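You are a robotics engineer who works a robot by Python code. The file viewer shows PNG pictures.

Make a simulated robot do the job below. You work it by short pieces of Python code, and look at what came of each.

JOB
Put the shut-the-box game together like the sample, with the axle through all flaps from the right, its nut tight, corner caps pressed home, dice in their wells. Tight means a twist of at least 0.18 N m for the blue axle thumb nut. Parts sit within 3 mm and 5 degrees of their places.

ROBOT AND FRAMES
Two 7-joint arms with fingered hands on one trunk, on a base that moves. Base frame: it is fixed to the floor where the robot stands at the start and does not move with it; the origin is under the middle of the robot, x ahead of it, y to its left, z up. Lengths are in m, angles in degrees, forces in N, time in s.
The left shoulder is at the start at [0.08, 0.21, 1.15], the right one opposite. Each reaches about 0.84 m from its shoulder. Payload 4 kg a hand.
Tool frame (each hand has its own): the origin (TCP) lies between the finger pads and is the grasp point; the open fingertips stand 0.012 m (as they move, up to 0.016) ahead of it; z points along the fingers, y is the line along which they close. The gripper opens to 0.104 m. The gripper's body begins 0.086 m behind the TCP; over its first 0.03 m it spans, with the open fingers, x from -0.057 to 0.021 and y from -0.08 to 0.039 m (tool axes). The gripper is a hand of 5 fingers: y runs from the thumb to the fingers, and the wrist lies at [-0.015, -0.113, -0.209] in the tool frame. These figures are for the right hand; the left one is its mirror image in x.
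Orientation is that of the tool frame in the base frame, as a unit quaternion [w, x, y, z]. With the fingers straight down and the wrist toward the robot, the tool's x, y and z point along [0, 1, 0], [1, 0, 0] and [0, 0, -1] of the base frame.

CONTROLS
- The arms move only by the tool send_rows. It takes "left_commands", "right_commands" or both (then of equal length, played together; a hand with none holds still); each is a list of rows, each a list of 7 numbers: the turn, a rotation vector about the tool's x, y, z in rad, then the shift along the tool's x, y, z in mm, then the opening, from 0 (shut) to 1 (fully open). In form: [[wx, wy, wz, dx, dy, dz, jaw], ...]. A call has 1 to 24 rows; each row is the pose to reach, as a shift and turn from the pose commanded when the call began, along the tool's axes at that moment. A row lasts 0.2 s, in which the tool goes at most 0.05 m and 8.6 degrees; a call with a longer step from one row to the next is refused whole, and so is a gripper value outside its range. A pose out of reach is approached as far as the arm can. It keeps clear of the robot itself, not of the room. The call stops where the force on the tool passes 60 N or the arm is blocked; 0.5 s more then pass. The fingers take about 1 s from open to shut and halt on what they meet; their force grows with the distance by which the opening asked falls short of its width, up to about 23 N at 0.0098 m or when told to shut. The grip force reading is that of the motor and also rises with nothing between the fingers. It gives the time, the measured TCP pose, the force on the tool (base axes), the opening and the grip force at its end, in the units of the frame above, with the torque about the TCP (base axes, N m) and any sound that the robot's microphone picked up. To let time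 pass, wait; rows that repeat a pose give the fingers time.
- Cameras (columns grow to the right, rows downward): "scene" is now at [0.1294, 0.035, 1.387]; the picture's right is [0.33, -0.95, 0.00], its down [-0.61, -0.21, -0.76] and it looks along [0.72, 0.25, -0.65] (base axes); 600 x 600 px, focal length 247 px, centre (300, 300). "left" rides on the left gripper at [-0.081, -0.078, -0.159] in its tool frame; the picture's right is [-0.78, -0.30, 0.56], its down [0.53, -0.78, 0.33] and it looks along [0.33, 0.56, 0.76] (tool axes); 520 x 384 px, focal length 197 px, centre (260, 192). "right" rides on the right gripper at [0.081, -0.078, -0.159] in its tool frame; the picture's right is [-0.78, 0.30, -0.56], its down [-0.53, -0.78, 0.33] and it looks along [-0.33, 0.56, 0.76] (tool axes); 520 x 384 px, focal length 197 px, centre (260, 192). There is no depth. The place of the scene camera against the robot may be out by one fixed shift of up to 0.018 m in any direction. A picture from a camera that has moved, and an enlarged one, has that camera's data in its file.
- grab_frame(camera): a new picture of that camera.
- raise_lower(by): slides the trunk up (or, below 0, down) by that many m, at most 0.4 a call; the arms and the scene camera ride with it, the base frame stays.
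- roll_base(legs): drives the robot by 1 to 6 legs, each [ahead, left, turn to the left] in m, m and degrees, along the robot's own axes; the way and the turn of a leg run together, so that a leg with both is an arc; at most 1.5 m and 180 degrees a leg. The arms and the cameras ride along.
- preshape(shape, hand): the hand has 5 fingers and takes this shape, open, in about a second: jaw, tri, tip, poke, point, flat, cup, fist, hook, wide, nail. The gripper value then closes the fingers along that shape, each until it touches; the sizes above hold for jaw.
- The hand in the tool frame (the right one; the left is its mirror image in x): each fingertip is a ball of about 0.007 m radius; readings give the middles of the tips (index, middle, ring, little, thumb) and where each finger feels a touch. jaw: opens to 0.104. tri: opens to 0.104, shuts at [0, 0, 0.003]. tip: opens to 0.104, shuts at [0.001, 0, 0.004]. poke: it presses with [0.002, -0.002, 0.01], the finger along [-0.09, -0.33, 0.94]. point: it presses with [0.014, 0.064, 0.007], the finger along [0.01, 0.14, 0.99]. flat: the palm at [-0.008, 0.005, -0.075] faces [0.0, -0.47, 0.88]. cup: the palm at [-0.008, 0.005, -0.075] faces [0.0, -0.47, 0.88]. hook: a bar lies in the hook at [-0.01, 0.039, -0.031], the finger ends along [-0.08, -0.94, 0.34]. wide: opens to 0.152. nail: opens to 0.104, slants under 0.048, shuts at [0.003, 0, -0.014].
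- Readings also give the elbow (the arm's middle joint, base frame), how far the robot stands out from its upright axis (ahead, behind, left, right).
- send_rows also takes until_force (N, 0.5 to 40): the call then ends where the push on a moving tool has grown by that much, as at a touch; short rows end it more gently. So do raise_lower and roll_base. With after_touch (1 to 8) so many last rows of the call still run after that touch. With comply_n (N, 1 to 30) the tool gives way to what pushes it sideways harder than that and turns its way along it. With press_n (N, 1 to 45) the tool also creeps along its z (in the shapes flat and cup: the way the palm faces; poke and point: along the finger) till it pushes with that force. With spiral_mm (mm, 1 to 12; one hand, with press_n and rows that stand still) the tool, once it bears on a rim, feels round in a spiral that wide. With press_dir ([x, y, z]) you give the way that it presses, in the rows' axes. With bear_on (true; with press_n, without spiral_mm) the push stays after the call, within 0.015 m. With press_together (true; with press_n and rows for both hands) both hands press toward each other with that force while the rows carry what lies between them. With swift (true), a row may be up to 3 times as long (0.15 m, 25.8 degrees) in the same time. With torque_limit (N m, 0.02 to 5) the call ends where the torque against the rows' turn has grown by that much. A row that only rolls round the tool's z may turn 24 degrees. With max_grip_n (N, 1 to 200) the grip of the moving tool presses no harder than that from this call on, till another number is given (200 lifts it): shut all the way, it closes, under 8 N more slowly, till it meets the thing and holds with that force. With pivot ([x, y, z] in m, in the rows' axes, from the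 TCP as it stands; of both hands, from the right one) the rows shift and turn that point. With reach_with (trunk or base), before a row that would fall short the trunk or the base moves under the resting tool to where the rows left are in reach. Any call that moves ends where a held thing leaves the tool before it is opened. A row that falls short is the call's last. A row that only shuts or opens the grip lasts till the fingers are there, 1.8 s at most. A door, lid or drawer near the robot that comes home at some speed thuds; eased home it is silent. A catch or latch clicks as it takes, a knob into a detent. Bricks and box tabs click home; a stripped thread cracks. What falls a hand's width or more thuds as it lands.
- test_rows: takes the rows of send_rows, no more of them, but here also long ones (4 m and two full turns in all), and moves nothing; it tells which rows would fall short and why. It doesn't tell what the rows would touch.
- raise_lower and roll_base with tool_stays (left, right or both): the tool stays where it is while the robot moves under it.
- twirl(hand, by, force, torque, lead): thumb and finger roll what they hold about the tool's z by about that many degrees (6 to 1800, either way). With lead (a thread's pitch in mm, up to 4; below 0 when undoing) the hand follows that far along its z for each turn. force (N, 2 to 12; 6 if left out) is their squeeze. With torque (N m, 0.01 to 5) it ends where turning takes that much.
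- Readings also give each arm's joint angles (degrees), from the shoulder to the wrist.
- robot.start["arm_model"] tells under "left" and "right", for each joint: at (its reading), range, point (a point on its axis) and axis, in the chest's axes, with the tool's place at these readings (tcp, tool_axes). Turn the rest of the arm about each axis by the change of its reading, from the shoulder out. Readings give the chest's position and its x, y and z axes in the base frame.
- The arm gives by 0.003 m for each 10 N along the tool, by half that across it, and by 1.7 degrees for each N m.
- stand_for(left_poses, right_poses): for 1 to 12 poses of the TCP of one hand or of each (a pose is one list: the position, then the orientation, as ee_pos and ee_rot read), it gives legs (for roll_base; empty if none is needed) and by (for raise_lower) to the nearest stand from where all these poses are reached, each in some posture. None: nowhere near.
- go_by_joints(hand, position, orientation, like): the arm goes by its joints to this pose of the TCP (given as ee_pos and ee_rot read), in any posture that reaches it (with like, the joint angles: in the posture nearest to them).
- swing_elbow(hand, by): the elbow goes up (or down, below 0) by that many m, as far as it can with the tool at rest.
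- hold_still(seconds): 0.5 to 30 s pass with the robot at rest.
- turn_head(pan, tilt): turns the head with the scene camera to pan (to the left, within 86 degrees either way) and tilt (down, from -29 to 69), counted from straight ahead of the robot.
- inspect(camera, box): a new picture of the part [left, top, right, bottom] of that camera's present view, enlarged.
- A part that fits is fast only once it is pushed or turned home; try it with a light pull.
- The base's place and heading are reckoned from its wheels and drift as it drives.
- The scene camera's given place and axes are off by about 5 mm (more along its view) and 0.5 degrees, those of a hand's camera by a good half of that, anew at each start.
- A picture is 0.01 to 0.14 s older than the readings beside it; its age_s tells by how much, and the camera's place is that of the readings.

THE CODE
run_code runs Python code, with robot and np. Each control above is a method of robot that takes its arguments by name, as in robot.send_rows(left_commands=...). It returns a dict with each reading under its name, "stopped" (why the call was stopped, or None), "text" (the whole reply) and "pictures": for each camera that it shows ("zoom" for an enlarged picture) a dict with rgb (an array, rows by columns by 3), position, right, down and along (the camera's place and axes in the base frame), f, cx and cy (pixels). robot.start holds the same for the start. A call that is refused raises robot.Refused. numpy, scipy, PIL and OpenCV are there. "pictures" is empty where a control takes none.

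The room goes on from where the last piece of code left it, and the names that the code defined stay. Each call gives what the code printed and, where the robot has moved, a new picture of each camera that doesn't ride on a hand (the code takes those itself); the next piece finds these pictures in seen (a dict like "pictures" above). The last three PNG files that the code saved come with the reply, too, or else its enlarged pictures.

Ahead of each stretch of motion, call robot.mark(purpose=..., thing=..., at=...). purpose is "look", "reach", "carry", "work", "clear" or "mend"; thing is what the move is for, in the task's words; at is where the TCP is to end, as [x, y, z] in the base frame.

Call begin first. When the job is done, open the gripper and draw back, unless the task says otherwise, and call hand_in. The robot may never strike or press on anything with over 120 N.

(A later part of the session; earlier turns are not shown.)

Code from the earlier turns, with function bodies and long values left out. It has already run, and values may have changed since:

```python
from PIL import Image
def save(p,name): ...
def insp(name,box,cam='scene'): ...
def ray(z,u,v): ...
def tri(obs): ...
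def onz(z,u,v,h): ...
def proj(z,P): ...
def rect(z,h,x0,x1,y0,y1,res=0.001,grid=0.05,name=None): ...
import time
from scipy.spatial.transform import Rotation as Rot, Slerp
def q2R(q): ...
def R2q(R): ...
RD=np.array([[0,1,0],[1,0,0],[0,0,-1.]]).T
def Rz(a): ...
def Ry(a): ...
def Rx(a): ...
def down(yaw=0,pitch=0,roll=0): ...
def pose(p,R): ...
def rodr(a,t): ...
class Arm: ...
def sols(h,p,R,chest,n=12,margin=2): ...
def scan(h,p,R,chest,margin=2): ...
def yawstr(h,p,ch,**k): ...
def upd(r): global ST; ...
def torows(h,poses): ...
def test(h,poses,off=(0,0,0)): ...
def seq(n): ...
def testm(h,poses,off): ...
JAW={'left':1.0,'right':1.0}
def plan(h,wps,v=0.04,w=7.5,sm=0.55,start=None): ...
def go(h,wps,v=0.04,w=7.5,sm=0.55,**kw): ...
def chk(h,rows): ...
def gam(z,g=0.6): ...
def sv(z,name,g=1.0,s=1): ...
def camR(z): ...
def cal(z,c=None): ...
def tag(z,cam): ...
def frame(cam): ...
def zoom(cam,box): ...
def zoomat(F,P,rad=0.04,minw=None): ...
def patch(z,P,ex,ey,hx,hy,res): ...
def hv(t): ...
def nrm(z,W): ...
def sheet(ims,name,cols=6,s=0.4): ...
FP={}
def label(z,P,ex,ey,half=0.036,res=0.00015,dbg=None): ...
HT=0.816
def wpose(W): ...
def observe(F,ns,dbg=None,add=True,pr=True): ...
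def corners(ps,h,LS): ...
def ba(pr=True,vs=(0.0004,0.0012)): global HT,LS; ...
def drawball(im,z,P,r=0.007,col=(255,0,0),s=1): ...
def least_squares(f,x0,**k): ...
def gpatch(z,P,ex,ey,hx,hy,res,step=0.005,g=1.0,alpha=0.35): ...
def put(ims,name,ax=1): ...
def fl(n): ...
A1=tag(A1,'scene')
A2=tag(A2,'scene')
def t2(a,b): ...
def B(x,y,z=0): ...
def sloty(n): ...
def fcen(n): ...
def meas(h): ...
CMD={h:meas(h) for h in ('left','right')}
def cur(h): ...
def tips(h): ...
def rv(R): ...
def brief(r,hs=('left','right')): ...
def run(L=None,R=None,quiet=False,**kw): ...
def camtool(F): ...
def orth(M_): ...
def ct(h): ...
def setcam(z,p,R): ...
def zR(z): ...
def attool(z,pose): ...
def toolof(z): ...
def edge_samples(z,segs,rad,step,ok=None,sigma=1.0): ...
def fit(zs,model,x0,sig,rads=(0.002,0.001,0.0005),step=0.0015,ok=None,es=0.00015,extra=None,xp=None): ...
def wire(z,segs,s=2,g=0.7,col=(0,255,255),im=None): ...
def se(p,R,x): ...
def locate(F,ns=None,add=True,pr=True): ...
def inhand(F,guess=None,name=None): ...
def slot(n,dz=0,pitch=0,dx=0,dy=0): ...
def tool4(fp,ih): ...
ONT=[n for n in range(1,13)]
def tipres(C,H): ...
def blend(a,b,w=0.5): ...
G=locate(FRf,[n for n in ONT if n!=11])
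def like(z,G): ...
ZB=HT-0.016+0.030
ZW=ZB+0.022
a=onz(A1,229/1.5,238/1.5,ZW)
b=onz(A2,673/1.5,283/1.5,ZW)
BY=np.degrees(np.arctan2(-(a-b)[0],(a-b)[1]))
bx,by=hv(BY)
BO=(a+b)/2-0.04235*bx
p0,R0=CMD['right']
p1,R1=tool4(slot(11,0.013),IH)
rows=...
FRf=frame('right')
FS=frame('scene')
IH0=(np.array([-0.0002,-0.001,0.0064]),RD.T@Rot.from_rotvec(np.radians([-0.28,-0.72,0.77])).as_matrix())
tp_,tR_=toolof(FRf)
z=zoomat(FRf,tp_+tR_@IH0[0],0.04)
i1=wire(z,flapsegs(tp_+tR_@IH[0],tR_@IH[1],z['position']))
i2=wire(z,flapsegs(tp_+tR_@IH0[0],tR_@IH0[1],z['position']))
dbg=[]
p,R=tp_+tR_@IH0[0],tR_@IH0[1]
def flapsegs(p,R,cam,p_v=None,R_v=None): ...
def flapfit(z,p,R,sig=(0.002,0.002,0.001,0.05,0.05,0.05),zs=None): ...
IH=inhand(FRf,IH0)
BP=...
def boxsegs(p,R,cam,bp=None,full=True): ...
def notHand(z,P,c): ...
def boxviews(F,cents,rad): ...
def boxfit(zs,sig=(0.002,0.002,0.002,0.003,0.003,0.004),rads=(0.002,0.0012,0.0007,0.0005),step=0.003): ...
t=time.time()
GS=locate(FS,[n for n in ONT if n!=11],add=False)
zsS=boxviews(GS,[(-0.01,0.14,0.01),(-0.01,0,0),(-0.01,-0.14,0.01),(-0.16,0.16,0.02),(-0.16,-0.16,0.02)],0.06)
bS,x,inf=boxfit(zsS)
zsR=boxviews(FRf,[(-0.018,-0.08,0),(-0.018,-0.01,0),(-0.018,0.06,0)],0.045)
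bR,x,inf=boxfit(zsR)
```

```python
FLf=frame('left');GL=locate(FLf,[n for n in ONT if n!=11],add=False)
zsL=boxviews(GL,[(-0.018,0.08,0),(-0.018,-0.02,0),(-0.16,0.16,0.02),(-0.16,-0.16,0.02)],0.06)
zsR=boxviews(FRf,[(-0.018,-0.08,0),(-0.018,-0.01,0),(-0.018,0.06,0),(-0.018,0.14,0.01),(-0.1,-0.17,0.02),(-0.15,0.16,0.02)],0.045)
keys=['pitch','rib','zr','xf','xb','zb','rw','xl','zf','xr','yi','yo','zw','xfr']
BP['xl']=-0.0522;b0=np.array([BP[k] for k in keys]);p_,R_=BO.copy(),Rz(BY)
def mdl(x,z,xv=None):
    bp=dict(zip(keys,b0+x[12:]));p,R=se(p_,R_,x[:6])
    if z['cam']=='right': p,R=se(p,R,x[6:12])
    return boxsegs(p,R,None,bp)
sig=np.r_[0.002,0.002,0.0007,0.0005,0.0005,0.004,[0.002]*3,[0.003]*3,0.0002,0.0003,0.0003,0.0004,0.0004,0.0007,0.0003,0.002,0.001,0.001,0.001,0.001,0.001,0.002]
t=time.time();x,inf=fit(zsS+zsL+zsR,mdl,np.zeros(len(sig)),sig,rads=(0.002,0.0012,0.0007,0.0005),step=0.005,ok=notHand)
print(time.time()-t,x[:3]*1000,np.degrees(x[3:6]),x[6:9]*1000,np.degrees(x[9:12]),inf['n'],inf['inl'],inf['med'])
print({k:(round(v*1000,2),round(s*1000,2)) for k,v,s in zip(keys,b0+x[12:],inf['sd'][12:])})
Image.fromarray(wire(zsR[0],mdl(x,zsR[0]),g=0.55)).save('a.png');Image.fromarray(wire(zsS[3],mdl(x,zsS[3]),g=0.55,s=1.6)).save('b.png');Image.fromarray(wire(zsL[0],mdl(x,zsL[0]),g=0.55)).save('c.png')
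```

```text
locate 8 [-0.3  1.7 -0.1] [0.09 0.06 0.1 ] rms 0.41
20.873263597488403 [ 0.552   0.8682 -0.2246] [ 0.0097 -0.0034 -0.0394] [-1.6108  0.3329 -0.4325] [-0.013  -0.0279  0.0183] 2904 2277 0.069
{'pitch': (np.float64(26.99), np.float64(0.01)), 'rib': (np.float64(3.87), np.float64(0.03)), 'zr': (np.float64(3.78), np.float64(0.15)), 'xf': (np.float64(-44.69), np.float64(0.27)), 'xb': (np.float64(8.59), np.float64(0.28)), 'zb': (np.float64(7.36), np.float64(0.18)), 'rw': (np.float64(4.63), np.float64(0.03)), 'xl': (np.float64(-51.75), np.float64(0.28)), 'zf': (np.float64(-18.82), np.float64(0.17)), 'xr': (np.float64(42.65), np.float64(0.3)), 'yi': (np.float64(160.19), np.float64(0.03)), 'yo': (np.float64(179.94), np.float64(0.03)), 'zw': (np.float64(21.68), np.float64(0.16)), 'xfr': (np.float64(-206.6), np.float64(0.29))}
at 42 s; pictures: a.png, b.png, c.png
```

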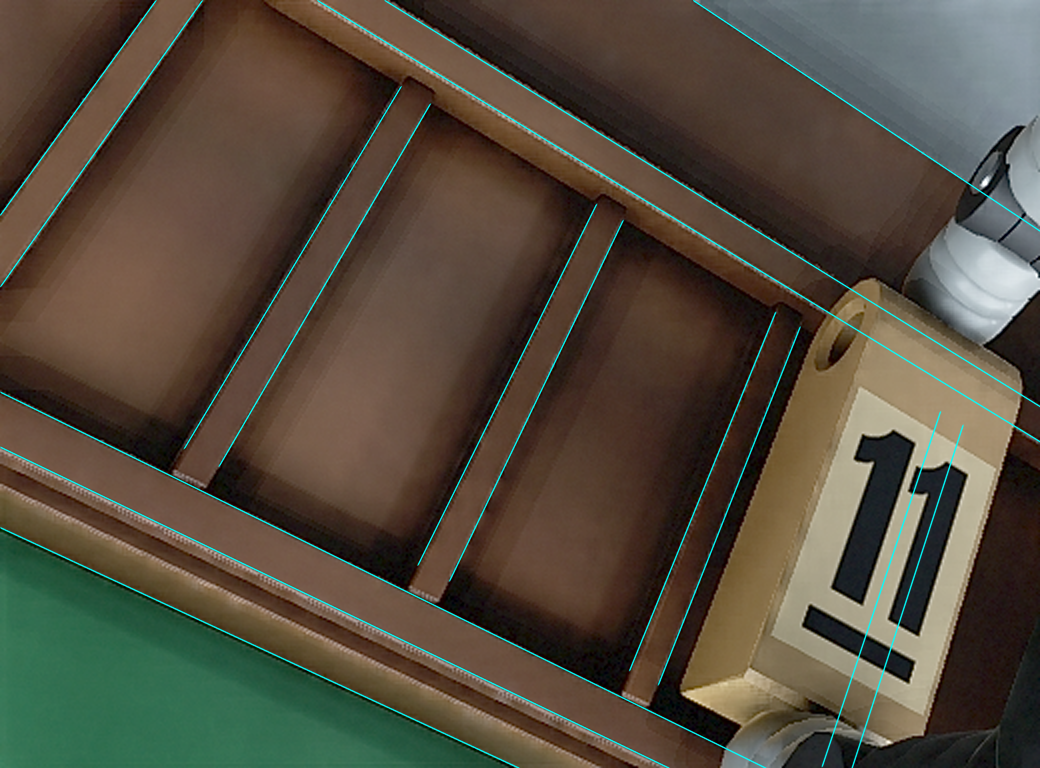

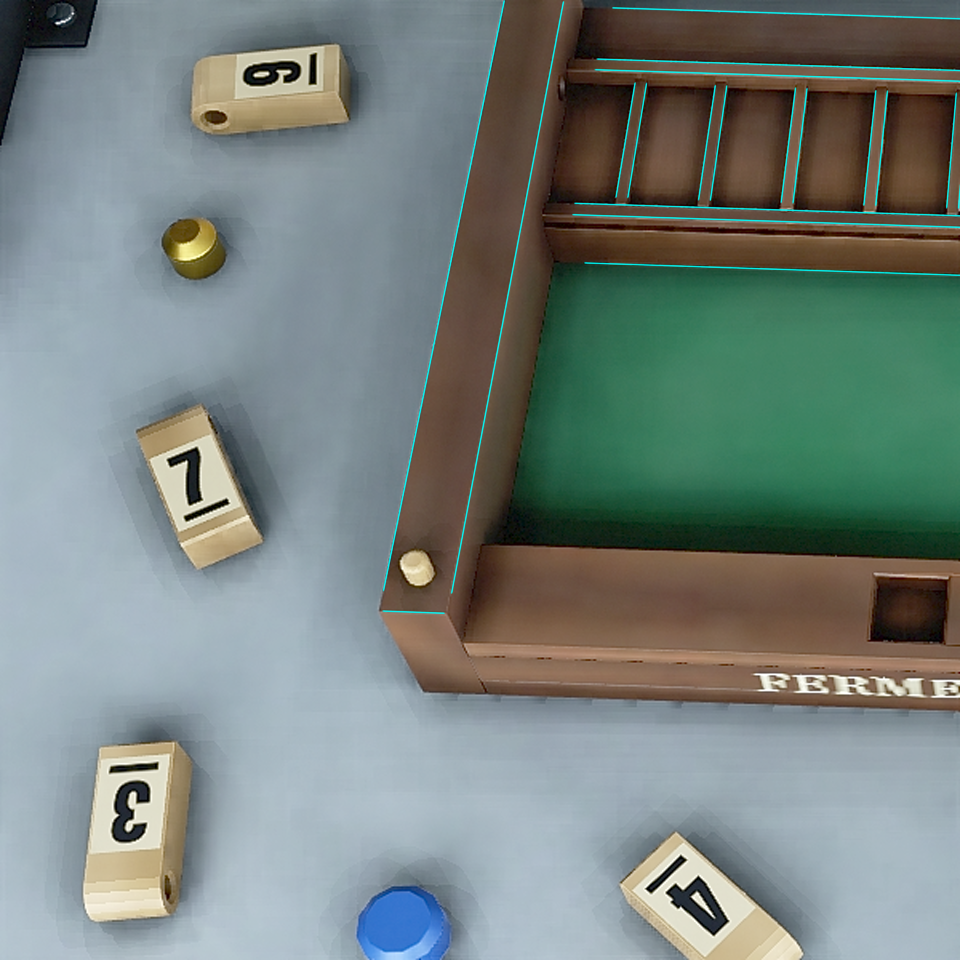

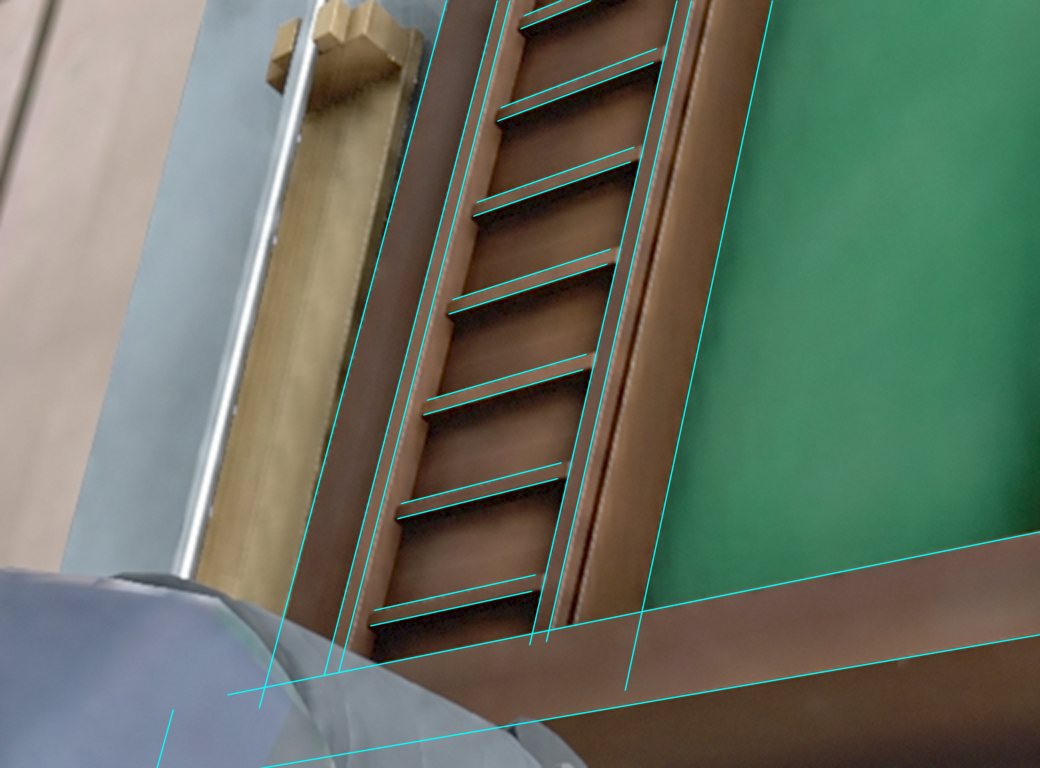

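```python
BP=dict(zip(keys,b0+x[12:]));BP['pitch']=PITCH=0.027
BO=BO+x[:3];BY=BY+np.degrees(x[5]);print(BO,BY)
def byBox(F,n=None,name=None,cents=None,rad=0.045):
    """camera pose from the box's edges"""
    if cents is None:
        s=1 if F['cam']=='right' else -1;y=sloty(n)
        cents=[(-0.018,np.clip(y+s*d,-0.13,0.13),0) for d in (0.035,0.10,0.17)]
        cents=[c for i,c in enumerate(cents) if i==0 or abs(c[1]-cents[i-1][1])>0.03]
        if len(cents)<3: cents.append((-0.12,s*0.15,0.02))
    zs=boxviews(F,cents,rad)
    (p,R),x,inf=boxfit(zs,sig=(0.002,0.002,0.002,0.002,0.002,0.003),rads=(0.0025,0.0015,0.0008,0.0005),step=0.004)
    D=Rz(BY)@R.T;G=setcam(F,BO+D@(F['position']-p),D@zR(F))
    print('by box',F['cam'],((G['position']-F['position'])*1000).round(1),rv(D).round(2),inf['n'],inf['inl'],inf['med'])
    if name: Image.fromarray(wire(zs[0],boxsegs(p,R,None),g=0.55)).save(name)
    return G
def relslot(n,tool,ih):
    p,R=tool[0]+tool[1]@ih[0],tool[1]@ih[1];s=slot(n)
    d=s[1].T@(p-s[0]);a=rv(s[1].T@R)
    print('flap %d vs bed: d mm'%n,(d*1000).round(2),'roll,pitch,yaw',a.round(2));return d,a
G=byBox(FRf,11);tv=toolof(G);print(tv[0],CMD['right'][0]);relslot(11,tv,IH)
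CMD['right']=tv
p1,R1=tool4(slot(11,0.0032+0.0040,-3,dx=0.0003),IH)
r=run(R=[((tv[0]+p1)/2,R1,0.3),(p1,R1,0.3),(p1,R1,0.3)])
FRf=frame('right');IH=inhand(FRf,IH);G=byBox(FRf,11,'a.png');tv=toolof(G);relslot(11,tv,IH)
```

```text
[1.0713 0.1995 0.8302] -3.1075879107274305
by box right [ 1.7 -0.5  0.4] [0.05 0.03 0.03] 442 381 0.071
[1.0483 0.0809 0.8565] [1.0474 0.0789 0.8579]
flap 11 vs bed: d mm [ 0.51  1.48 11.39] roll,pitch,yaw [-1.25  1.06  0.08]
right p [1.0456 0.0782 0.854 ] err [-1.9 -1.1  1.7] [ 0.06 -0.24 -0.07] F [-0.3, -0.5, -0.1] T [0.0, 0.01, 0.0] w 0.0466 g 5.5 q [ 27  50 -77  72  18 -59  53]
   None ['clock: 42.2', 'right_touch: [[-0.0002, 0.0238, 0.0051], -, -, -, [-0.0002, -0.0279, 0.0027]]', "right joints allow a turn about the tool's z of: [90.0, -100.0]"]
in hand [-0.6 -0.7  7.3] roll,pitch,yaw [-0.62  0.01  0.86] {'n': 213, 'inl': 209, 'med': 0.025, 'lab': 1}
by box right [1.2 0.2 0.1] [0.07 0.07 0.06] 471 429 0.059
flap 11 vs bed: d mm [-0.03 -0.98  8.9 ] roll,pitch,yaw [ 0.94 -3.65  0.18]
at 42 s; pictures: scene, a.png
```

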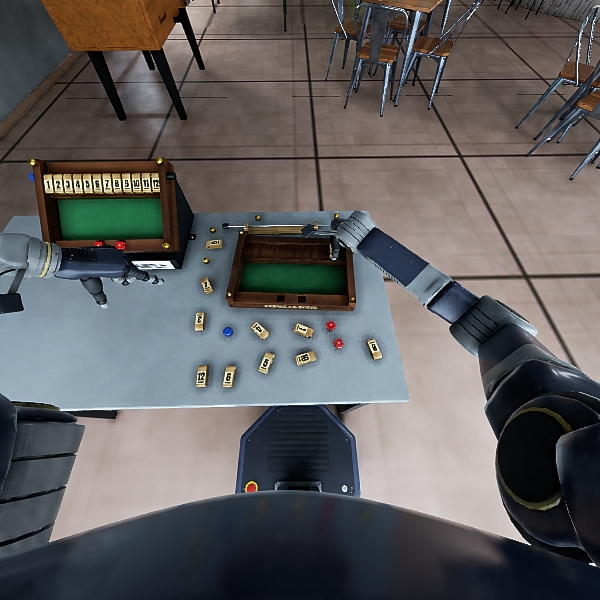

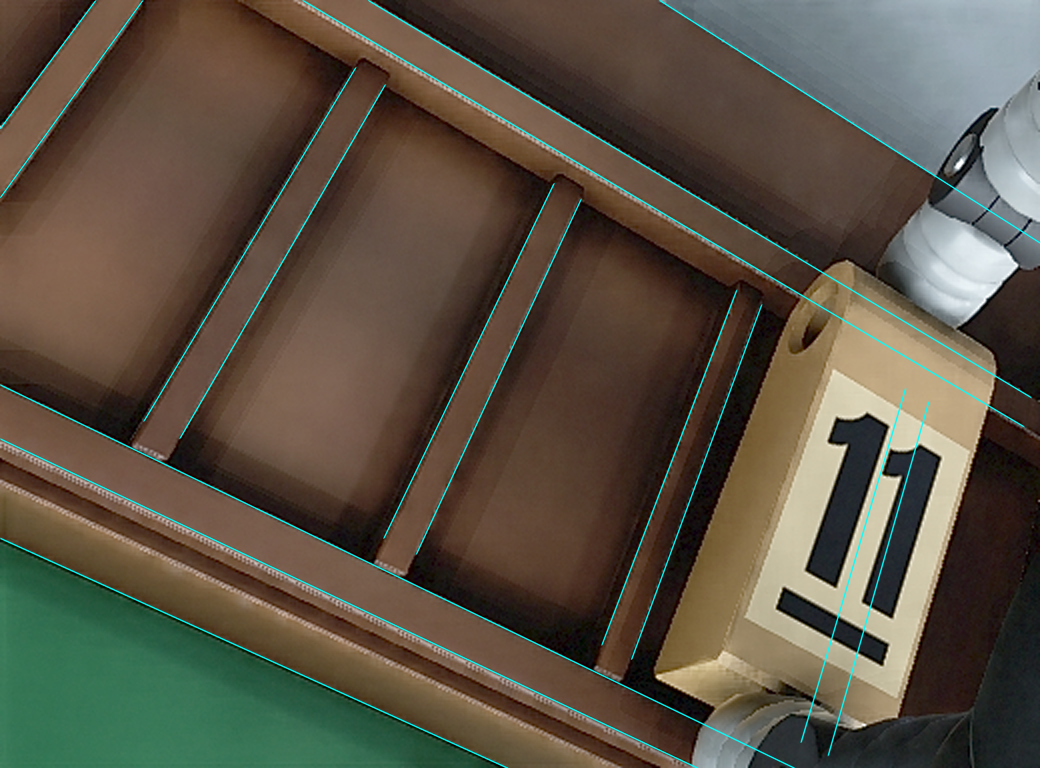

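```python
def look(h,n,name=None):
    global IH,Fh
    Fh=frame(h);IH=inhand(Fh,IH);G=byBox(Fh,n,name);tv=toolof(G);d,a=relslot(n,tv,IH);CMD[h]=tv;return d,a
def toslot(h,n,dz,pitch=-3,dx=0.0003,dy=0,steps=2,keepR=False,**kw):
    tv=CMD[h];p1,R1=tool4(slot(n,dz,pitch,dx=dx,dy=dy),IH)
    if keepR: R1=tv[1];p1=slot(n,dz,pitch,dx=dx,dy=dy)[0]-R1@IH[0]
    rows=[]
    for i in range(1,steps+1):
        p=p1.copy();p[2]=tv[0][2]+(p1[2]-tv[0][2])*i/steps;rows.append((p,R1,JAW[h]))
    return run(**{h[0].upper():rows+[rows[-1]]},**kw)
CMD['right']=tv
r=toslot('right',11,0.0064,keepR=True)
look('right',11)
```

```text
right p [1.0469 0.08   0.8503] err [-0.3  0.5 -1.7] [-0.1   0.2  -0.12] F [-1.0, 0.4, 0.9] T [-0.03, 0.01, 0.03] w 0.0465 g 6.3 q [ 27  50 -77  71  18 -58  53]
   None ['clock: 43.0', 'right_touch: [[0.0001, 0.0244, 0.0054], -, -, -, [0.0008, -0.0283, 0.0027]]', "right joints allow a turn about the tool's z of: [90.0, -100.0]"]
in hand [ 0.  -0.5  7.4] roll,pitch,yaw [ 0.28 -0.11 -0.45] {'n': 217, 'inl': 209, 'med': 0.028, 'lab': 1}
by box right [ 0.1 -0.7  0.3] [ 0.09  0.04 -0.05] 451 403 0.068
flap 11 vs bed: d mm [1.23 1.7  5.55] roll,pitch,yaw [ 1.86 -3.62 -1.08]
at 43 s; pictures: scene, 439_zoom.png, 440_zoom.png, 441_zoom.png
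```

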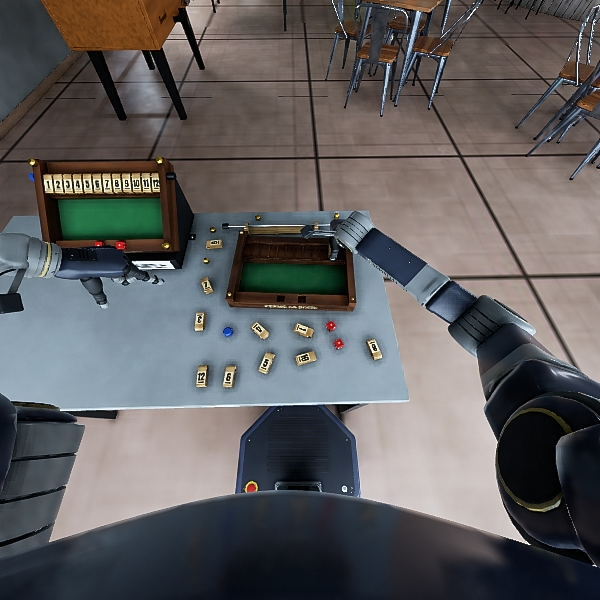

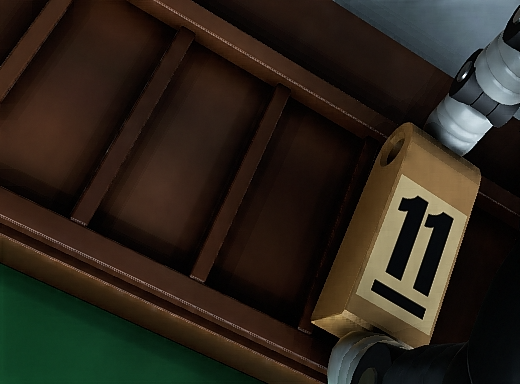

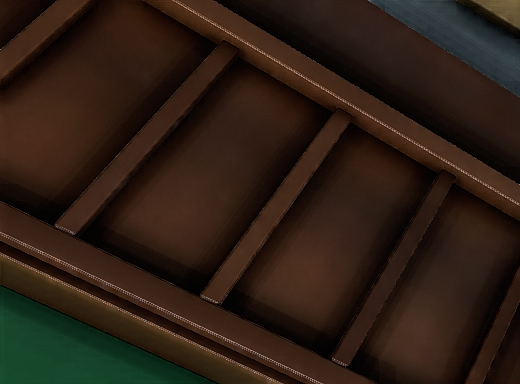

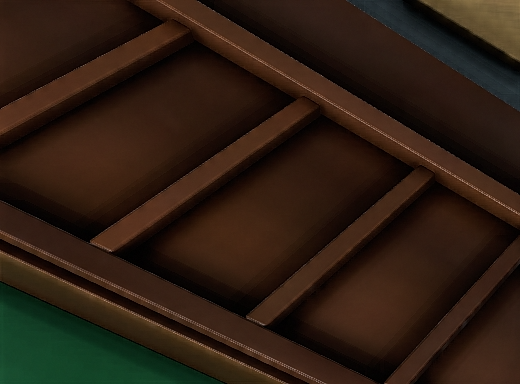

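```python
look('right',11)
r=upd(robot.hold_still(seconds=1.0));brief(r,('right',))
look('right',11,'a.png')
```

```text
in hand [ 0.1 -0.6  7.3] roll,pitch,yaw [ 0.05  0.12 -0.58] {'n': 212, 'inl': 201, 'med': 0.023, 'lab': 1}
by box right [ 0.1 -0.7  0.3] [ 0.07  0.03 -0.05] 467 411 0.068
flap 11 vs bed: d mm [1.14 1.73 5.7 ] roll,pitch,yaw [ 1.61 -3.4  -1.23]
right p [1.0468 0.08   0.8503] err [-1.3 -0.5 -0.9] [-0.05  0.08 -0.14] F [0.4, 0.1, 0.4] T [-0.02, -0.01, -0.02] w 0.0464 g 6.4 q [ 27  50 -77  71  18 -58  53]
   None ['clock: 44.0', 'left_mean force: [0.07, 0.0, -0.02]', 'right_mean force: [0.04, 0.15, -0.31]', 'right_touch: [[-0.0007, 0.0235, 0.0049], -, -, -, [-0.0005, -0.0282, 0.0035]]']
in hand [-0.5 -0.5  7.3] roll,pitch,yaw [-0.35  0.06  0.62] {'n': 221, 'inl': 213, 'med': 0.029, 'lab': 1}
by box right [ 0.2 -0.7  0.4] [ 0.08  0.05 -0.06] 451 410 0.06
flap 11 vs bed: d mm [1.21 1.07 5.7 ] roll,pitch,yaw [ 1.19 -3.47 -0.04]
at 44 s; pictures: scene, a.png
```

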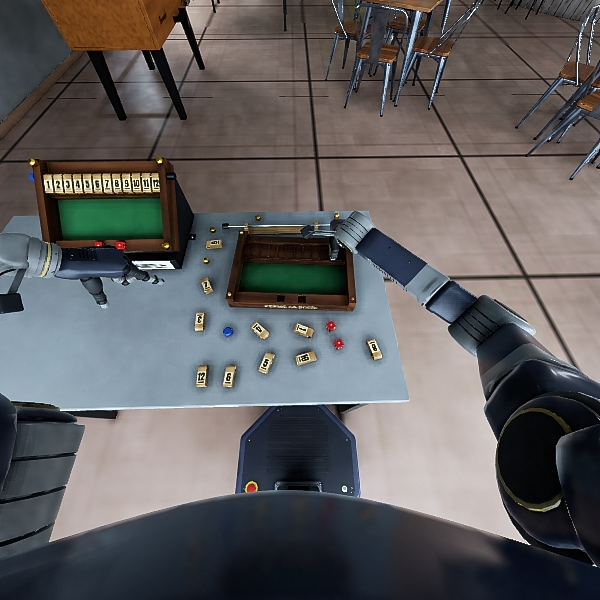

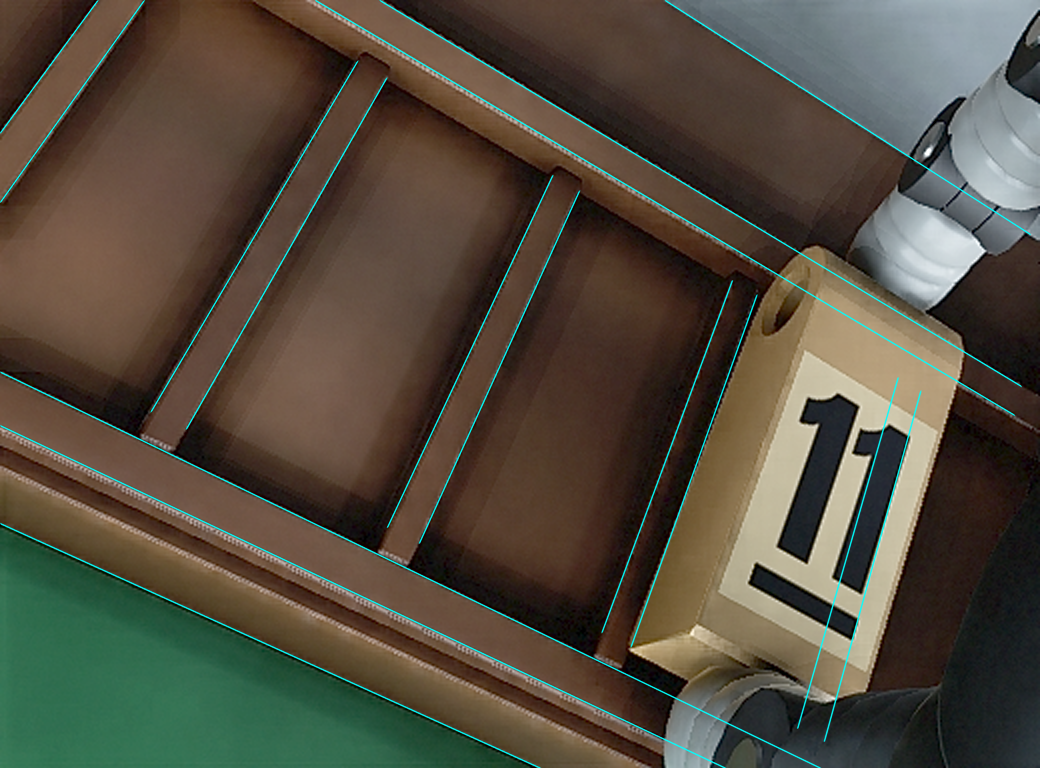

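```python
def nudge(h,ds,jaws=None,**kw):
    p,R=CMD[h];Rb=Rz(BY)
    rows=[(p+Rb@(np.array(d)/1000.),R,JAW[h] if jaws is None else jaws[i]) for i,d in enumerate(ds)]
    return run(**{h[0].upper():rows},**kw)
r=nudge('right',[(-0.4,-0.7,-0.4),(-0.7,-1.2,-1.2),(-0.7,-1.2,-2.3),(-0.7,-1.2,-2.3),(-0.7,-1.2,-2.3)])
look('right',11,'a.png')
```

```text
right p [1.0463 0.0781 0.8488] err [-1.  -1.2 -0.2] [-0.08  0.08 -0.13] F [-0.1, -0.5, -0.5] T [0.01, 0.01, 0.01] w 0.0464 g 5.8 q [ 27  49 -77  71  17 -58  53]
   None ['clock: 45.1', 'left_mean force: [0.32, 0.01, -0.15]', 'right_mean force: [-0.45, -0.44, 0.06]', 'right_touch: [[0.0003, 0.0245, 0.0044], -, -, -, [-0.0004, -0.0279, 0.0025]]', "right joints allow a turn about the tool's z of: [90.0, -100.0]"]
in hand [-0.5 -0.4  7.4] roll,pitch,yaw [-0.36  0.06  0.66] {'n': 218, 'inl': 214, 'med': 0.025, 'lab': 1}
by box right [ 1.6 -0.4 -0.6] [ 0.08  0.02 -0.01] 437 394 0.062
flap 11 vs bed: d mm [ 0.41 -0.54  3.54] roll,pitch,yaw [ 1.16 -3.47 -0.01]
at 45 s; pictures: scene, a.png
```

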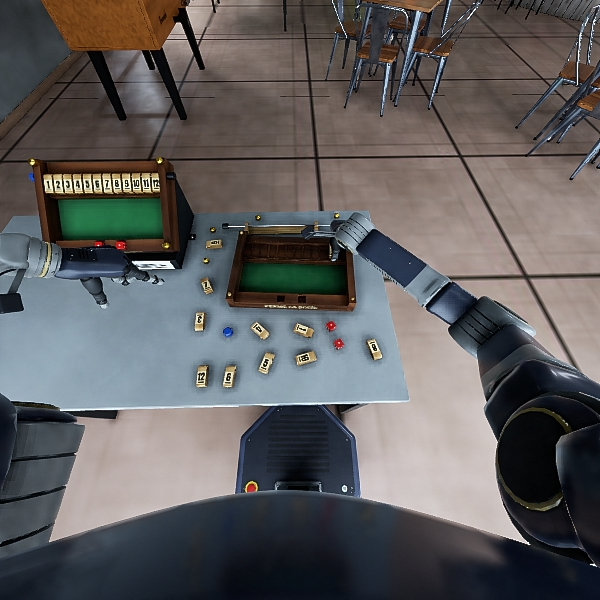

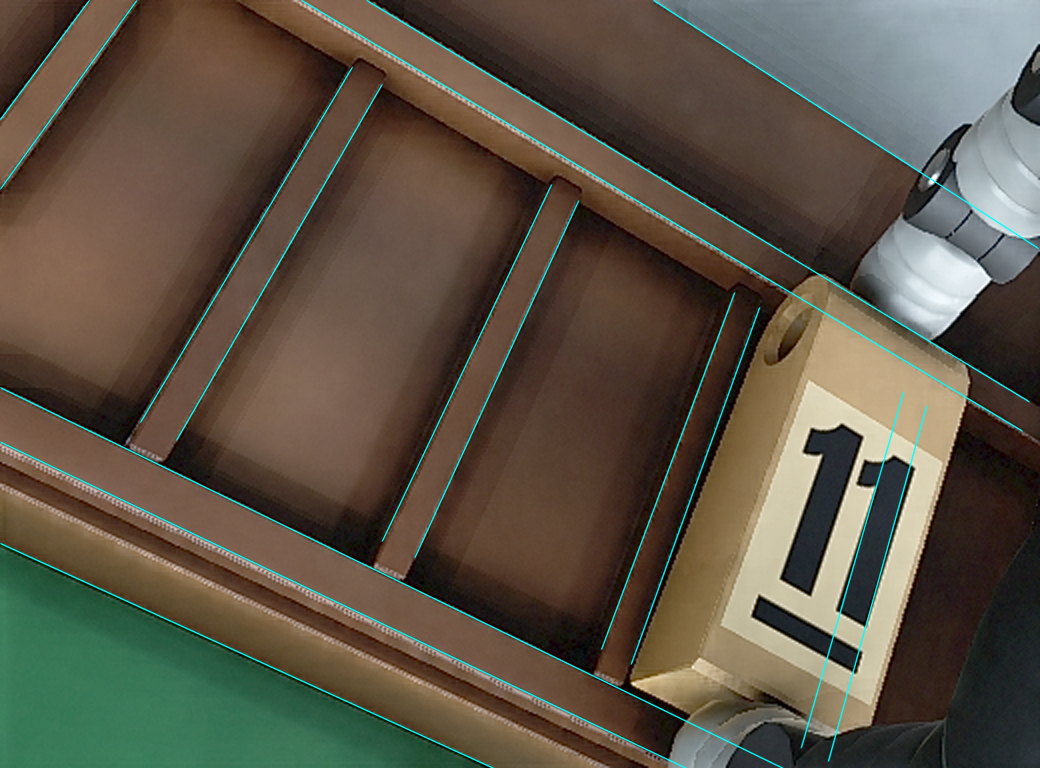

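```python
robot.mark(purpose='clear',thing='flap 11',at=list(CMD['right'][0]+[0,0,0.035]))
r=nudge('right',[(0,0.2,-1.0),(0,0.2,-1.0),(0,0.2,6),(0,0.2,20),(0,0.2,35)],jaws=[0.3,0.6,0.6,0.6,0.6])
def seated(F,n,name=None):
    p,R=slot(n);z=like(zoomat(F,p,0.04),F);(p2,R2),inf=flapfit(z,p,R,sig=(0.002,0.002,0.002,0.1,0.1,0.05))
    print('seat %d:'%n,(R.T@(p2-p)*1000).round(2),rv(R.T@R2).round(2),inf['n'],inf['inl'])
    if name: Image.fromarray(wire(z,flapsegs(p,R,z['position']))).save(name)
    return p2,R2
Fh=frame('right');G=byBox(Fh,11);seated(G,11,'a.png');CMD['right']=toolof(G)
ONT.remove(11)
def topick(h,n,yaw=None,via=None,hover=0.03):
    c=fcen(n);t=FP[n][2] if yaw is None else yaw;p0,R0=CMD[h];y0=np.degrees(np.arctan2(R0[1,1],R0[0,1])) if via is None else via
    tp=c+[0,0,HT+hover];wps=[]
    for f,z in ((0.12,0.905),(0.45,0.915),(0.85,0.895)):
        p=p0+(tp-p0)*f;p[2]=max(z,min(p0[2],p[2]));wps.append((p,down(y0+(t-y0)*min(1,f*1.08)),0.62))
    wps.append((tp,down(t),0.62,0.03))
    return plan(h,wps)
for n,y in ((8,FP[8][2]+360),(8,None),(5,None),(6,None),(12,None),(10,None)):
    rows=topick('right',n,y);rows.append((fcen(n)+[0,0,0.813],rows[-1][1],0.62));print(n,y,len(rows),chk('right',rows)[:200])
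```

```text
right p [1.0462 0.0782 0.8837] err [-0.9 -0.9 -0.5] [-0.06  0.08 -0.13] F [-0.4, 0.0, 0.3] T [0.0, 0.01, -0.02] w 0.0626 g 0.0 q [ 28  52 -76  75  20 -63  52]
   None ['clock: 47.5', "right joints allow a turn about the tool's z of: [100.0, -110.0]"]
by box right [ 1.5 -1.6  0.5] [ 0.1   0.02 -0.04] 457 376 0.067
seat 11: [-0.6  -1.56  2.09] [ 7.29  0.74 -2.17] 126 112
8 194.8780971686705 29 right hand would fall short: row 13, 14, 15 (row 13: joint 1 at its end (1 is at the shoulder); short by 0.003 m and 54.0 degrees; another posture of the arm reaches the last pose; with reach_with the
8 None 25 every row is in reach
5 None 14 every row is in reach
6 None 16 every row is in reach
12 None 17 every row is in reach
10 None 14 right hand would fall short: row 13 (row 13: joint 1, 6 at its end (1 is at the shoulder); short by 0.011 m and 1.0 degrees; another posture of the arm reaches the last pose; with reach_with the robot
at 47 s; pictures: scene, a.png
```

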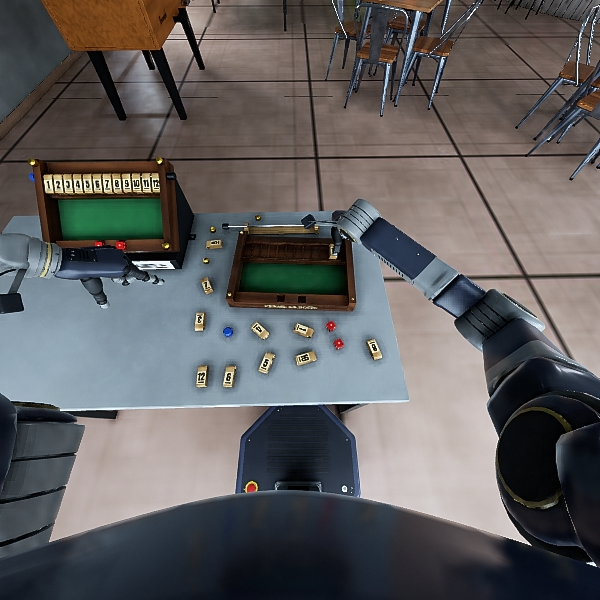

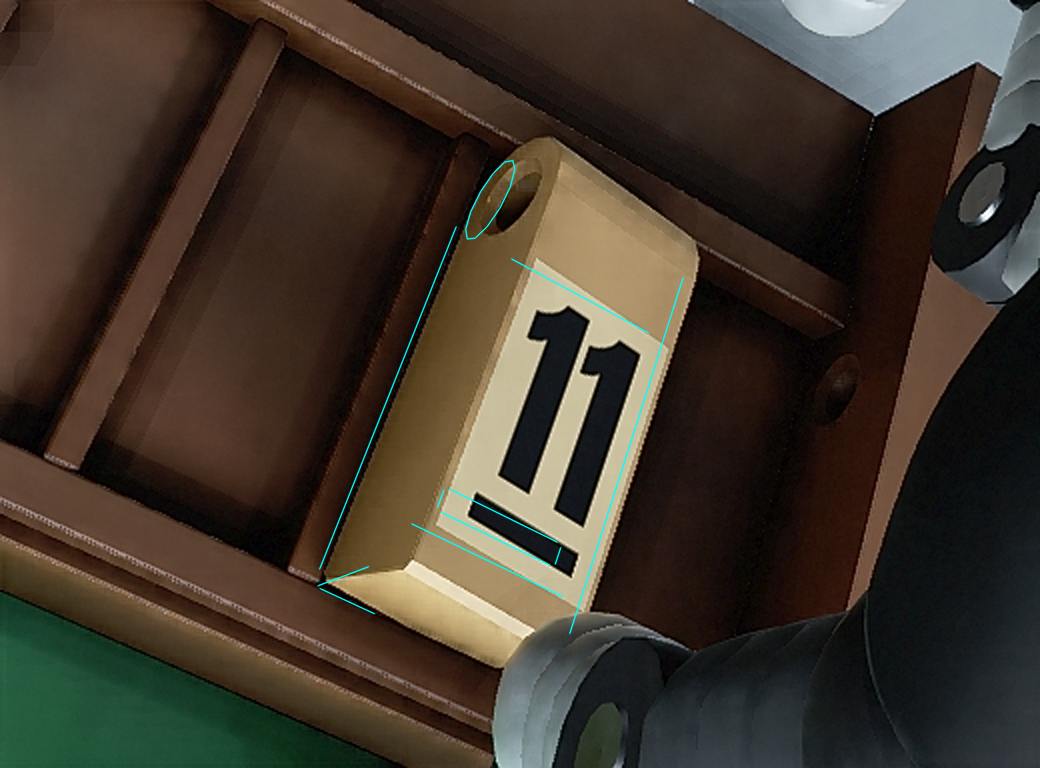

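```python
def flapfit2(zs,p,R,starts,sig=(0.004,0.004,0.004,0.2,0.2,0.1)):
    best=None;sig=np.array(sig)
    for x0 in starts:
        pv,Rv=se(p,R,x0)
        x,inf=fit(zs,lambda x,z,xv=None:flapsegs(*se(p,R,x),z['position'],pv,Rv),x0,sig,rads=(0.0018,0.001,0.0007,0.0004,0.0004),step=0.0008,xp=np.zeros(6),es=0.0001)
        if best is None or inf['inl']>best[1]['inl']: best=(x,inf)
    return se(p,R,best[0]),best[1]
def seated(F,n,name=None,more=()):
    p,R=slot(n);zs=[like(zoomat(f,p,0.04),f) for f in (F,)+tuple(more)];z=zs[0];starts=[np.zeros(6)]
    for dz,ro in ((0,0),(0.002,-0.17),(0.002,0.17),(0.004,0)):
        Rr=R@Rx(np.degrees(ro));o=label(z,p+[0,0,dz]+Rr@[-0.006,0,0.008],Rr[:,0],Rr[:,1])
        if o is not None:
            W=o[0];d=W[0]+W[1]-W[2]-W[3];Rn=Rr@Rz(np.degrees(np.arctan2(d@Rr[:,1],d@Rr[:,0])))
            starts.append(np.r_[W.mean(0)-Rn@[-0.006,0,0.008]-p,Rot.from_matrix(Rn@R.T).as_rotvec()])
    (p2,R2),inf=flapfit2(zs,p,R,starts)
    print('seat %d:'%n,(R.T@(p2-p)*1000).round(2),rv(R.T@R2).round(2),inf['n'],inf['inl'])
    if name: Image.fromarray(wire(z,flapsegs(p2,R2,z['position']))).save(name)
    return p2,R2
p2,R2=seated(G,11,'a.png')
FS=frame('scene');sv(zoomat(FS,slot(11)[0],0.04,minw=40),'b.png',0.6,1.5)
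FLf=frame('left');sv(zoomat(FLf,slot(11)[0],0.04,minw=40),'c.png',0.6,2)
```

```text
seat 11: [ 1.02 -1.64 -0.9 ] [10.45 -1.31  0.27] 215 211
at 47 s; pictures: a.png, b.png, c.png
```

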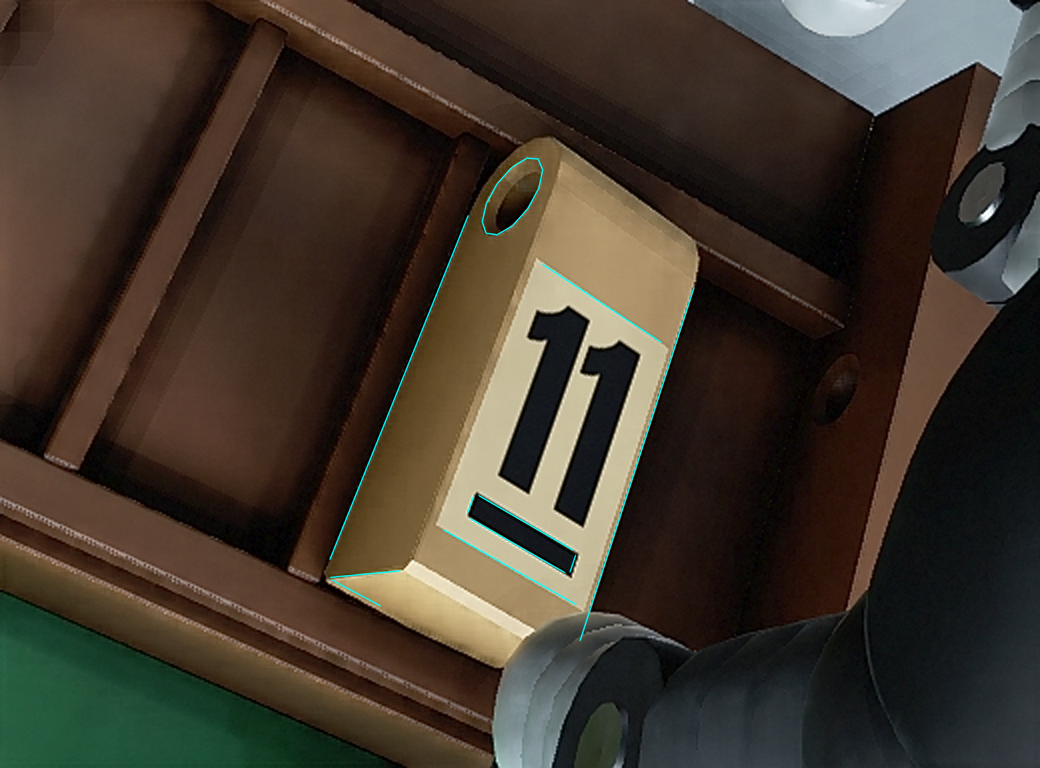

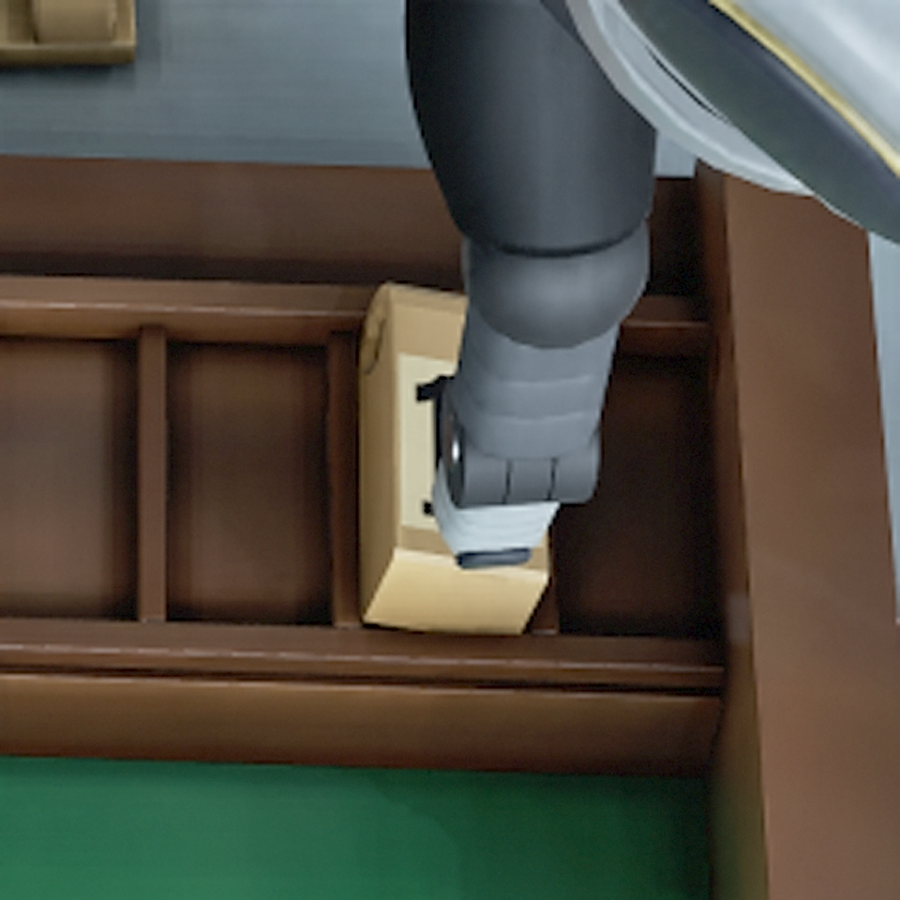

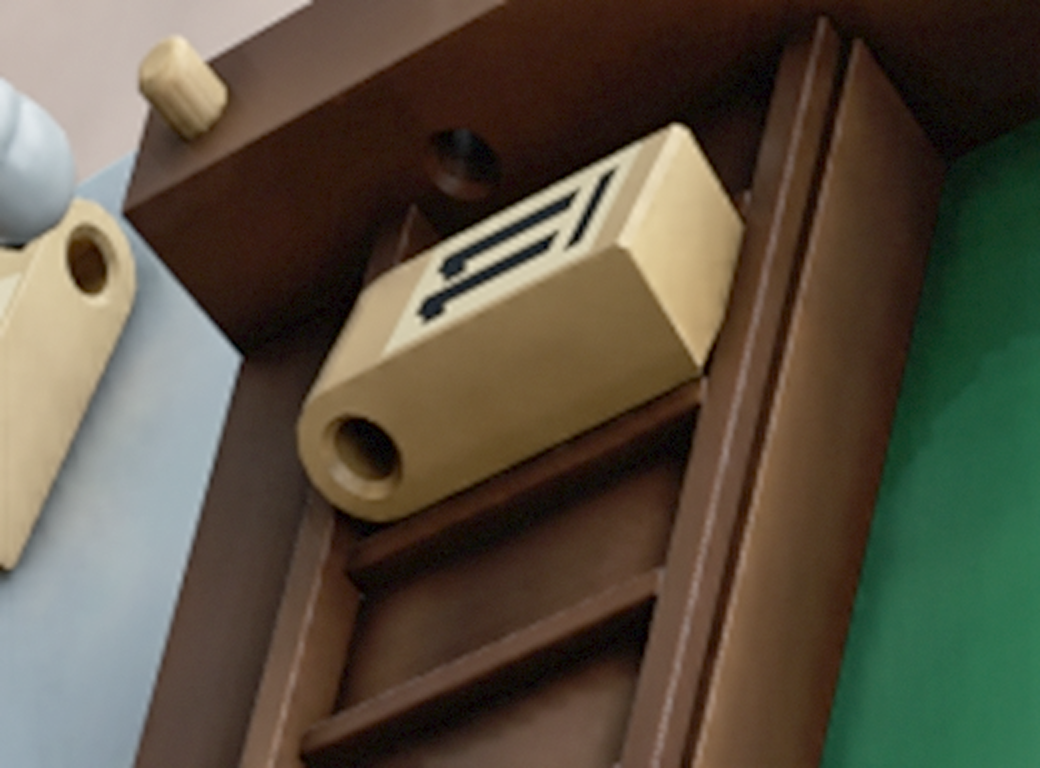

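```python
FD=dict(w=0.011,top=0.008,bot=-0.008,xf=-0.026,L0=-0.021,L1=0.009,u0=-0.0187,u1=-0.01625,uw=0.00705,hr=0.005,hx=0.018,t=0.0081)
def flapsegs(p,R,cam,p_v=None,R_v=None,d=None):
    d=FD if d is None else d
    c=(R if R_v is None else R_v).T@(cam-(p if p_v is None else p_v));t=d['t'];L0,L1=d['L0'],d['L1'];w=d['w']
    E=[((L0,-0.009,t),(L0,0.009,t)),((L1,-0.009,t),(L1,0.009,t))]
    u0,u1,uw=d['u0'],d['u1'],d['uw']
    E+=[((u0,-0.0065,t),(u0,0.0065,t)),((u1,-0.0065,t),(u1,0.0065,t)),((u0+.0003,uw,t),(u1-.0003,uw,t)),((u0+.0003,-uw,t),(u1-.0003,-uw,t))]
    s=1 if c[1]>0 else -1
    E+=[((-0.024,-w*s,d['top']),(0.017,-w*s,d['top']))]
    if abs(c[1])>0.03:
        E+=[((-0.024,w*s,d['bot']),(0.017,w*s,d['bot'])),((d['xf'],w*s,-0.0065),(d['xf'],w*s,0.0065))]
        a=np.radians(np.arange(0,361,30));pts=[(d['hx']+d['hr']*np.cos(b),w*s,d['hr']*np.sin(b)) for b in a];E+=list(zip(pts[:-1],pts[1:]))
    if c[0]<-0.05: E+=[((d['xf'],0.0105*s,-0.007),(d['xf'],0.004*s,-0.007))]
    return [(p+R@np.array(a),p+R@np.array(b)) for a,b in E]
GS=byBox(FS,cents=[(-0.01,0.12,0.01),(-0.01,0,0),(-0.16,0.16,0.02),(-0.16,-0.16,0.02)],rad=0.06)
GL=byBox(FLf,cents=[(-0.018,0.06,0),(-0.018,-0.1,0),(-0.16,0.16,0.02),(-0.16,-0.16,0.02)],rad=0.06)
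p,R=slot(11);zs=[like(zoomat(f,p,0.04,minw=m),f) for f,m in ((G,None),(GL,60),(GS,70))]
x0=np.r_[Rz(BY)@[-0.0002,-0.0004,0.002],Rz(BY)@np.radians([10.4,-1,0.2])]
(p3,R3),inf=flapfit2(zs,p,R,[x0]);print((R.T@(p3-p)*1000).round(2),rv(R.T@R3).round(2),inf)
ims=[wire(z,flapsegs(p3,R3,z['position']),s=s) for z,s in zip(zs,(2,2,1.5))]
for i,nm in zip(ims,'abc'): Image.fromarray(i).save(nm+'.png')
```

```text
by box scene [ 0.5 -0.5 -0. ] [0.08 0.01 0.07] 1709 1226 0.09
by box left [-0.6 -1.6 -1. ] [ 0.04 -0.04  0.04] 762 655 0.049
[-0.12 -0.81  1.3 ] [11.07  0.22 -0.57] {'n': 402, 'inl': 329, 'med': 0.075, 'sd': array([0.    , 0.    , 0.    , 0.0027, 0.002 , 0.0016])}
at 47 s; pictures: a.png, b.png, c.png
```

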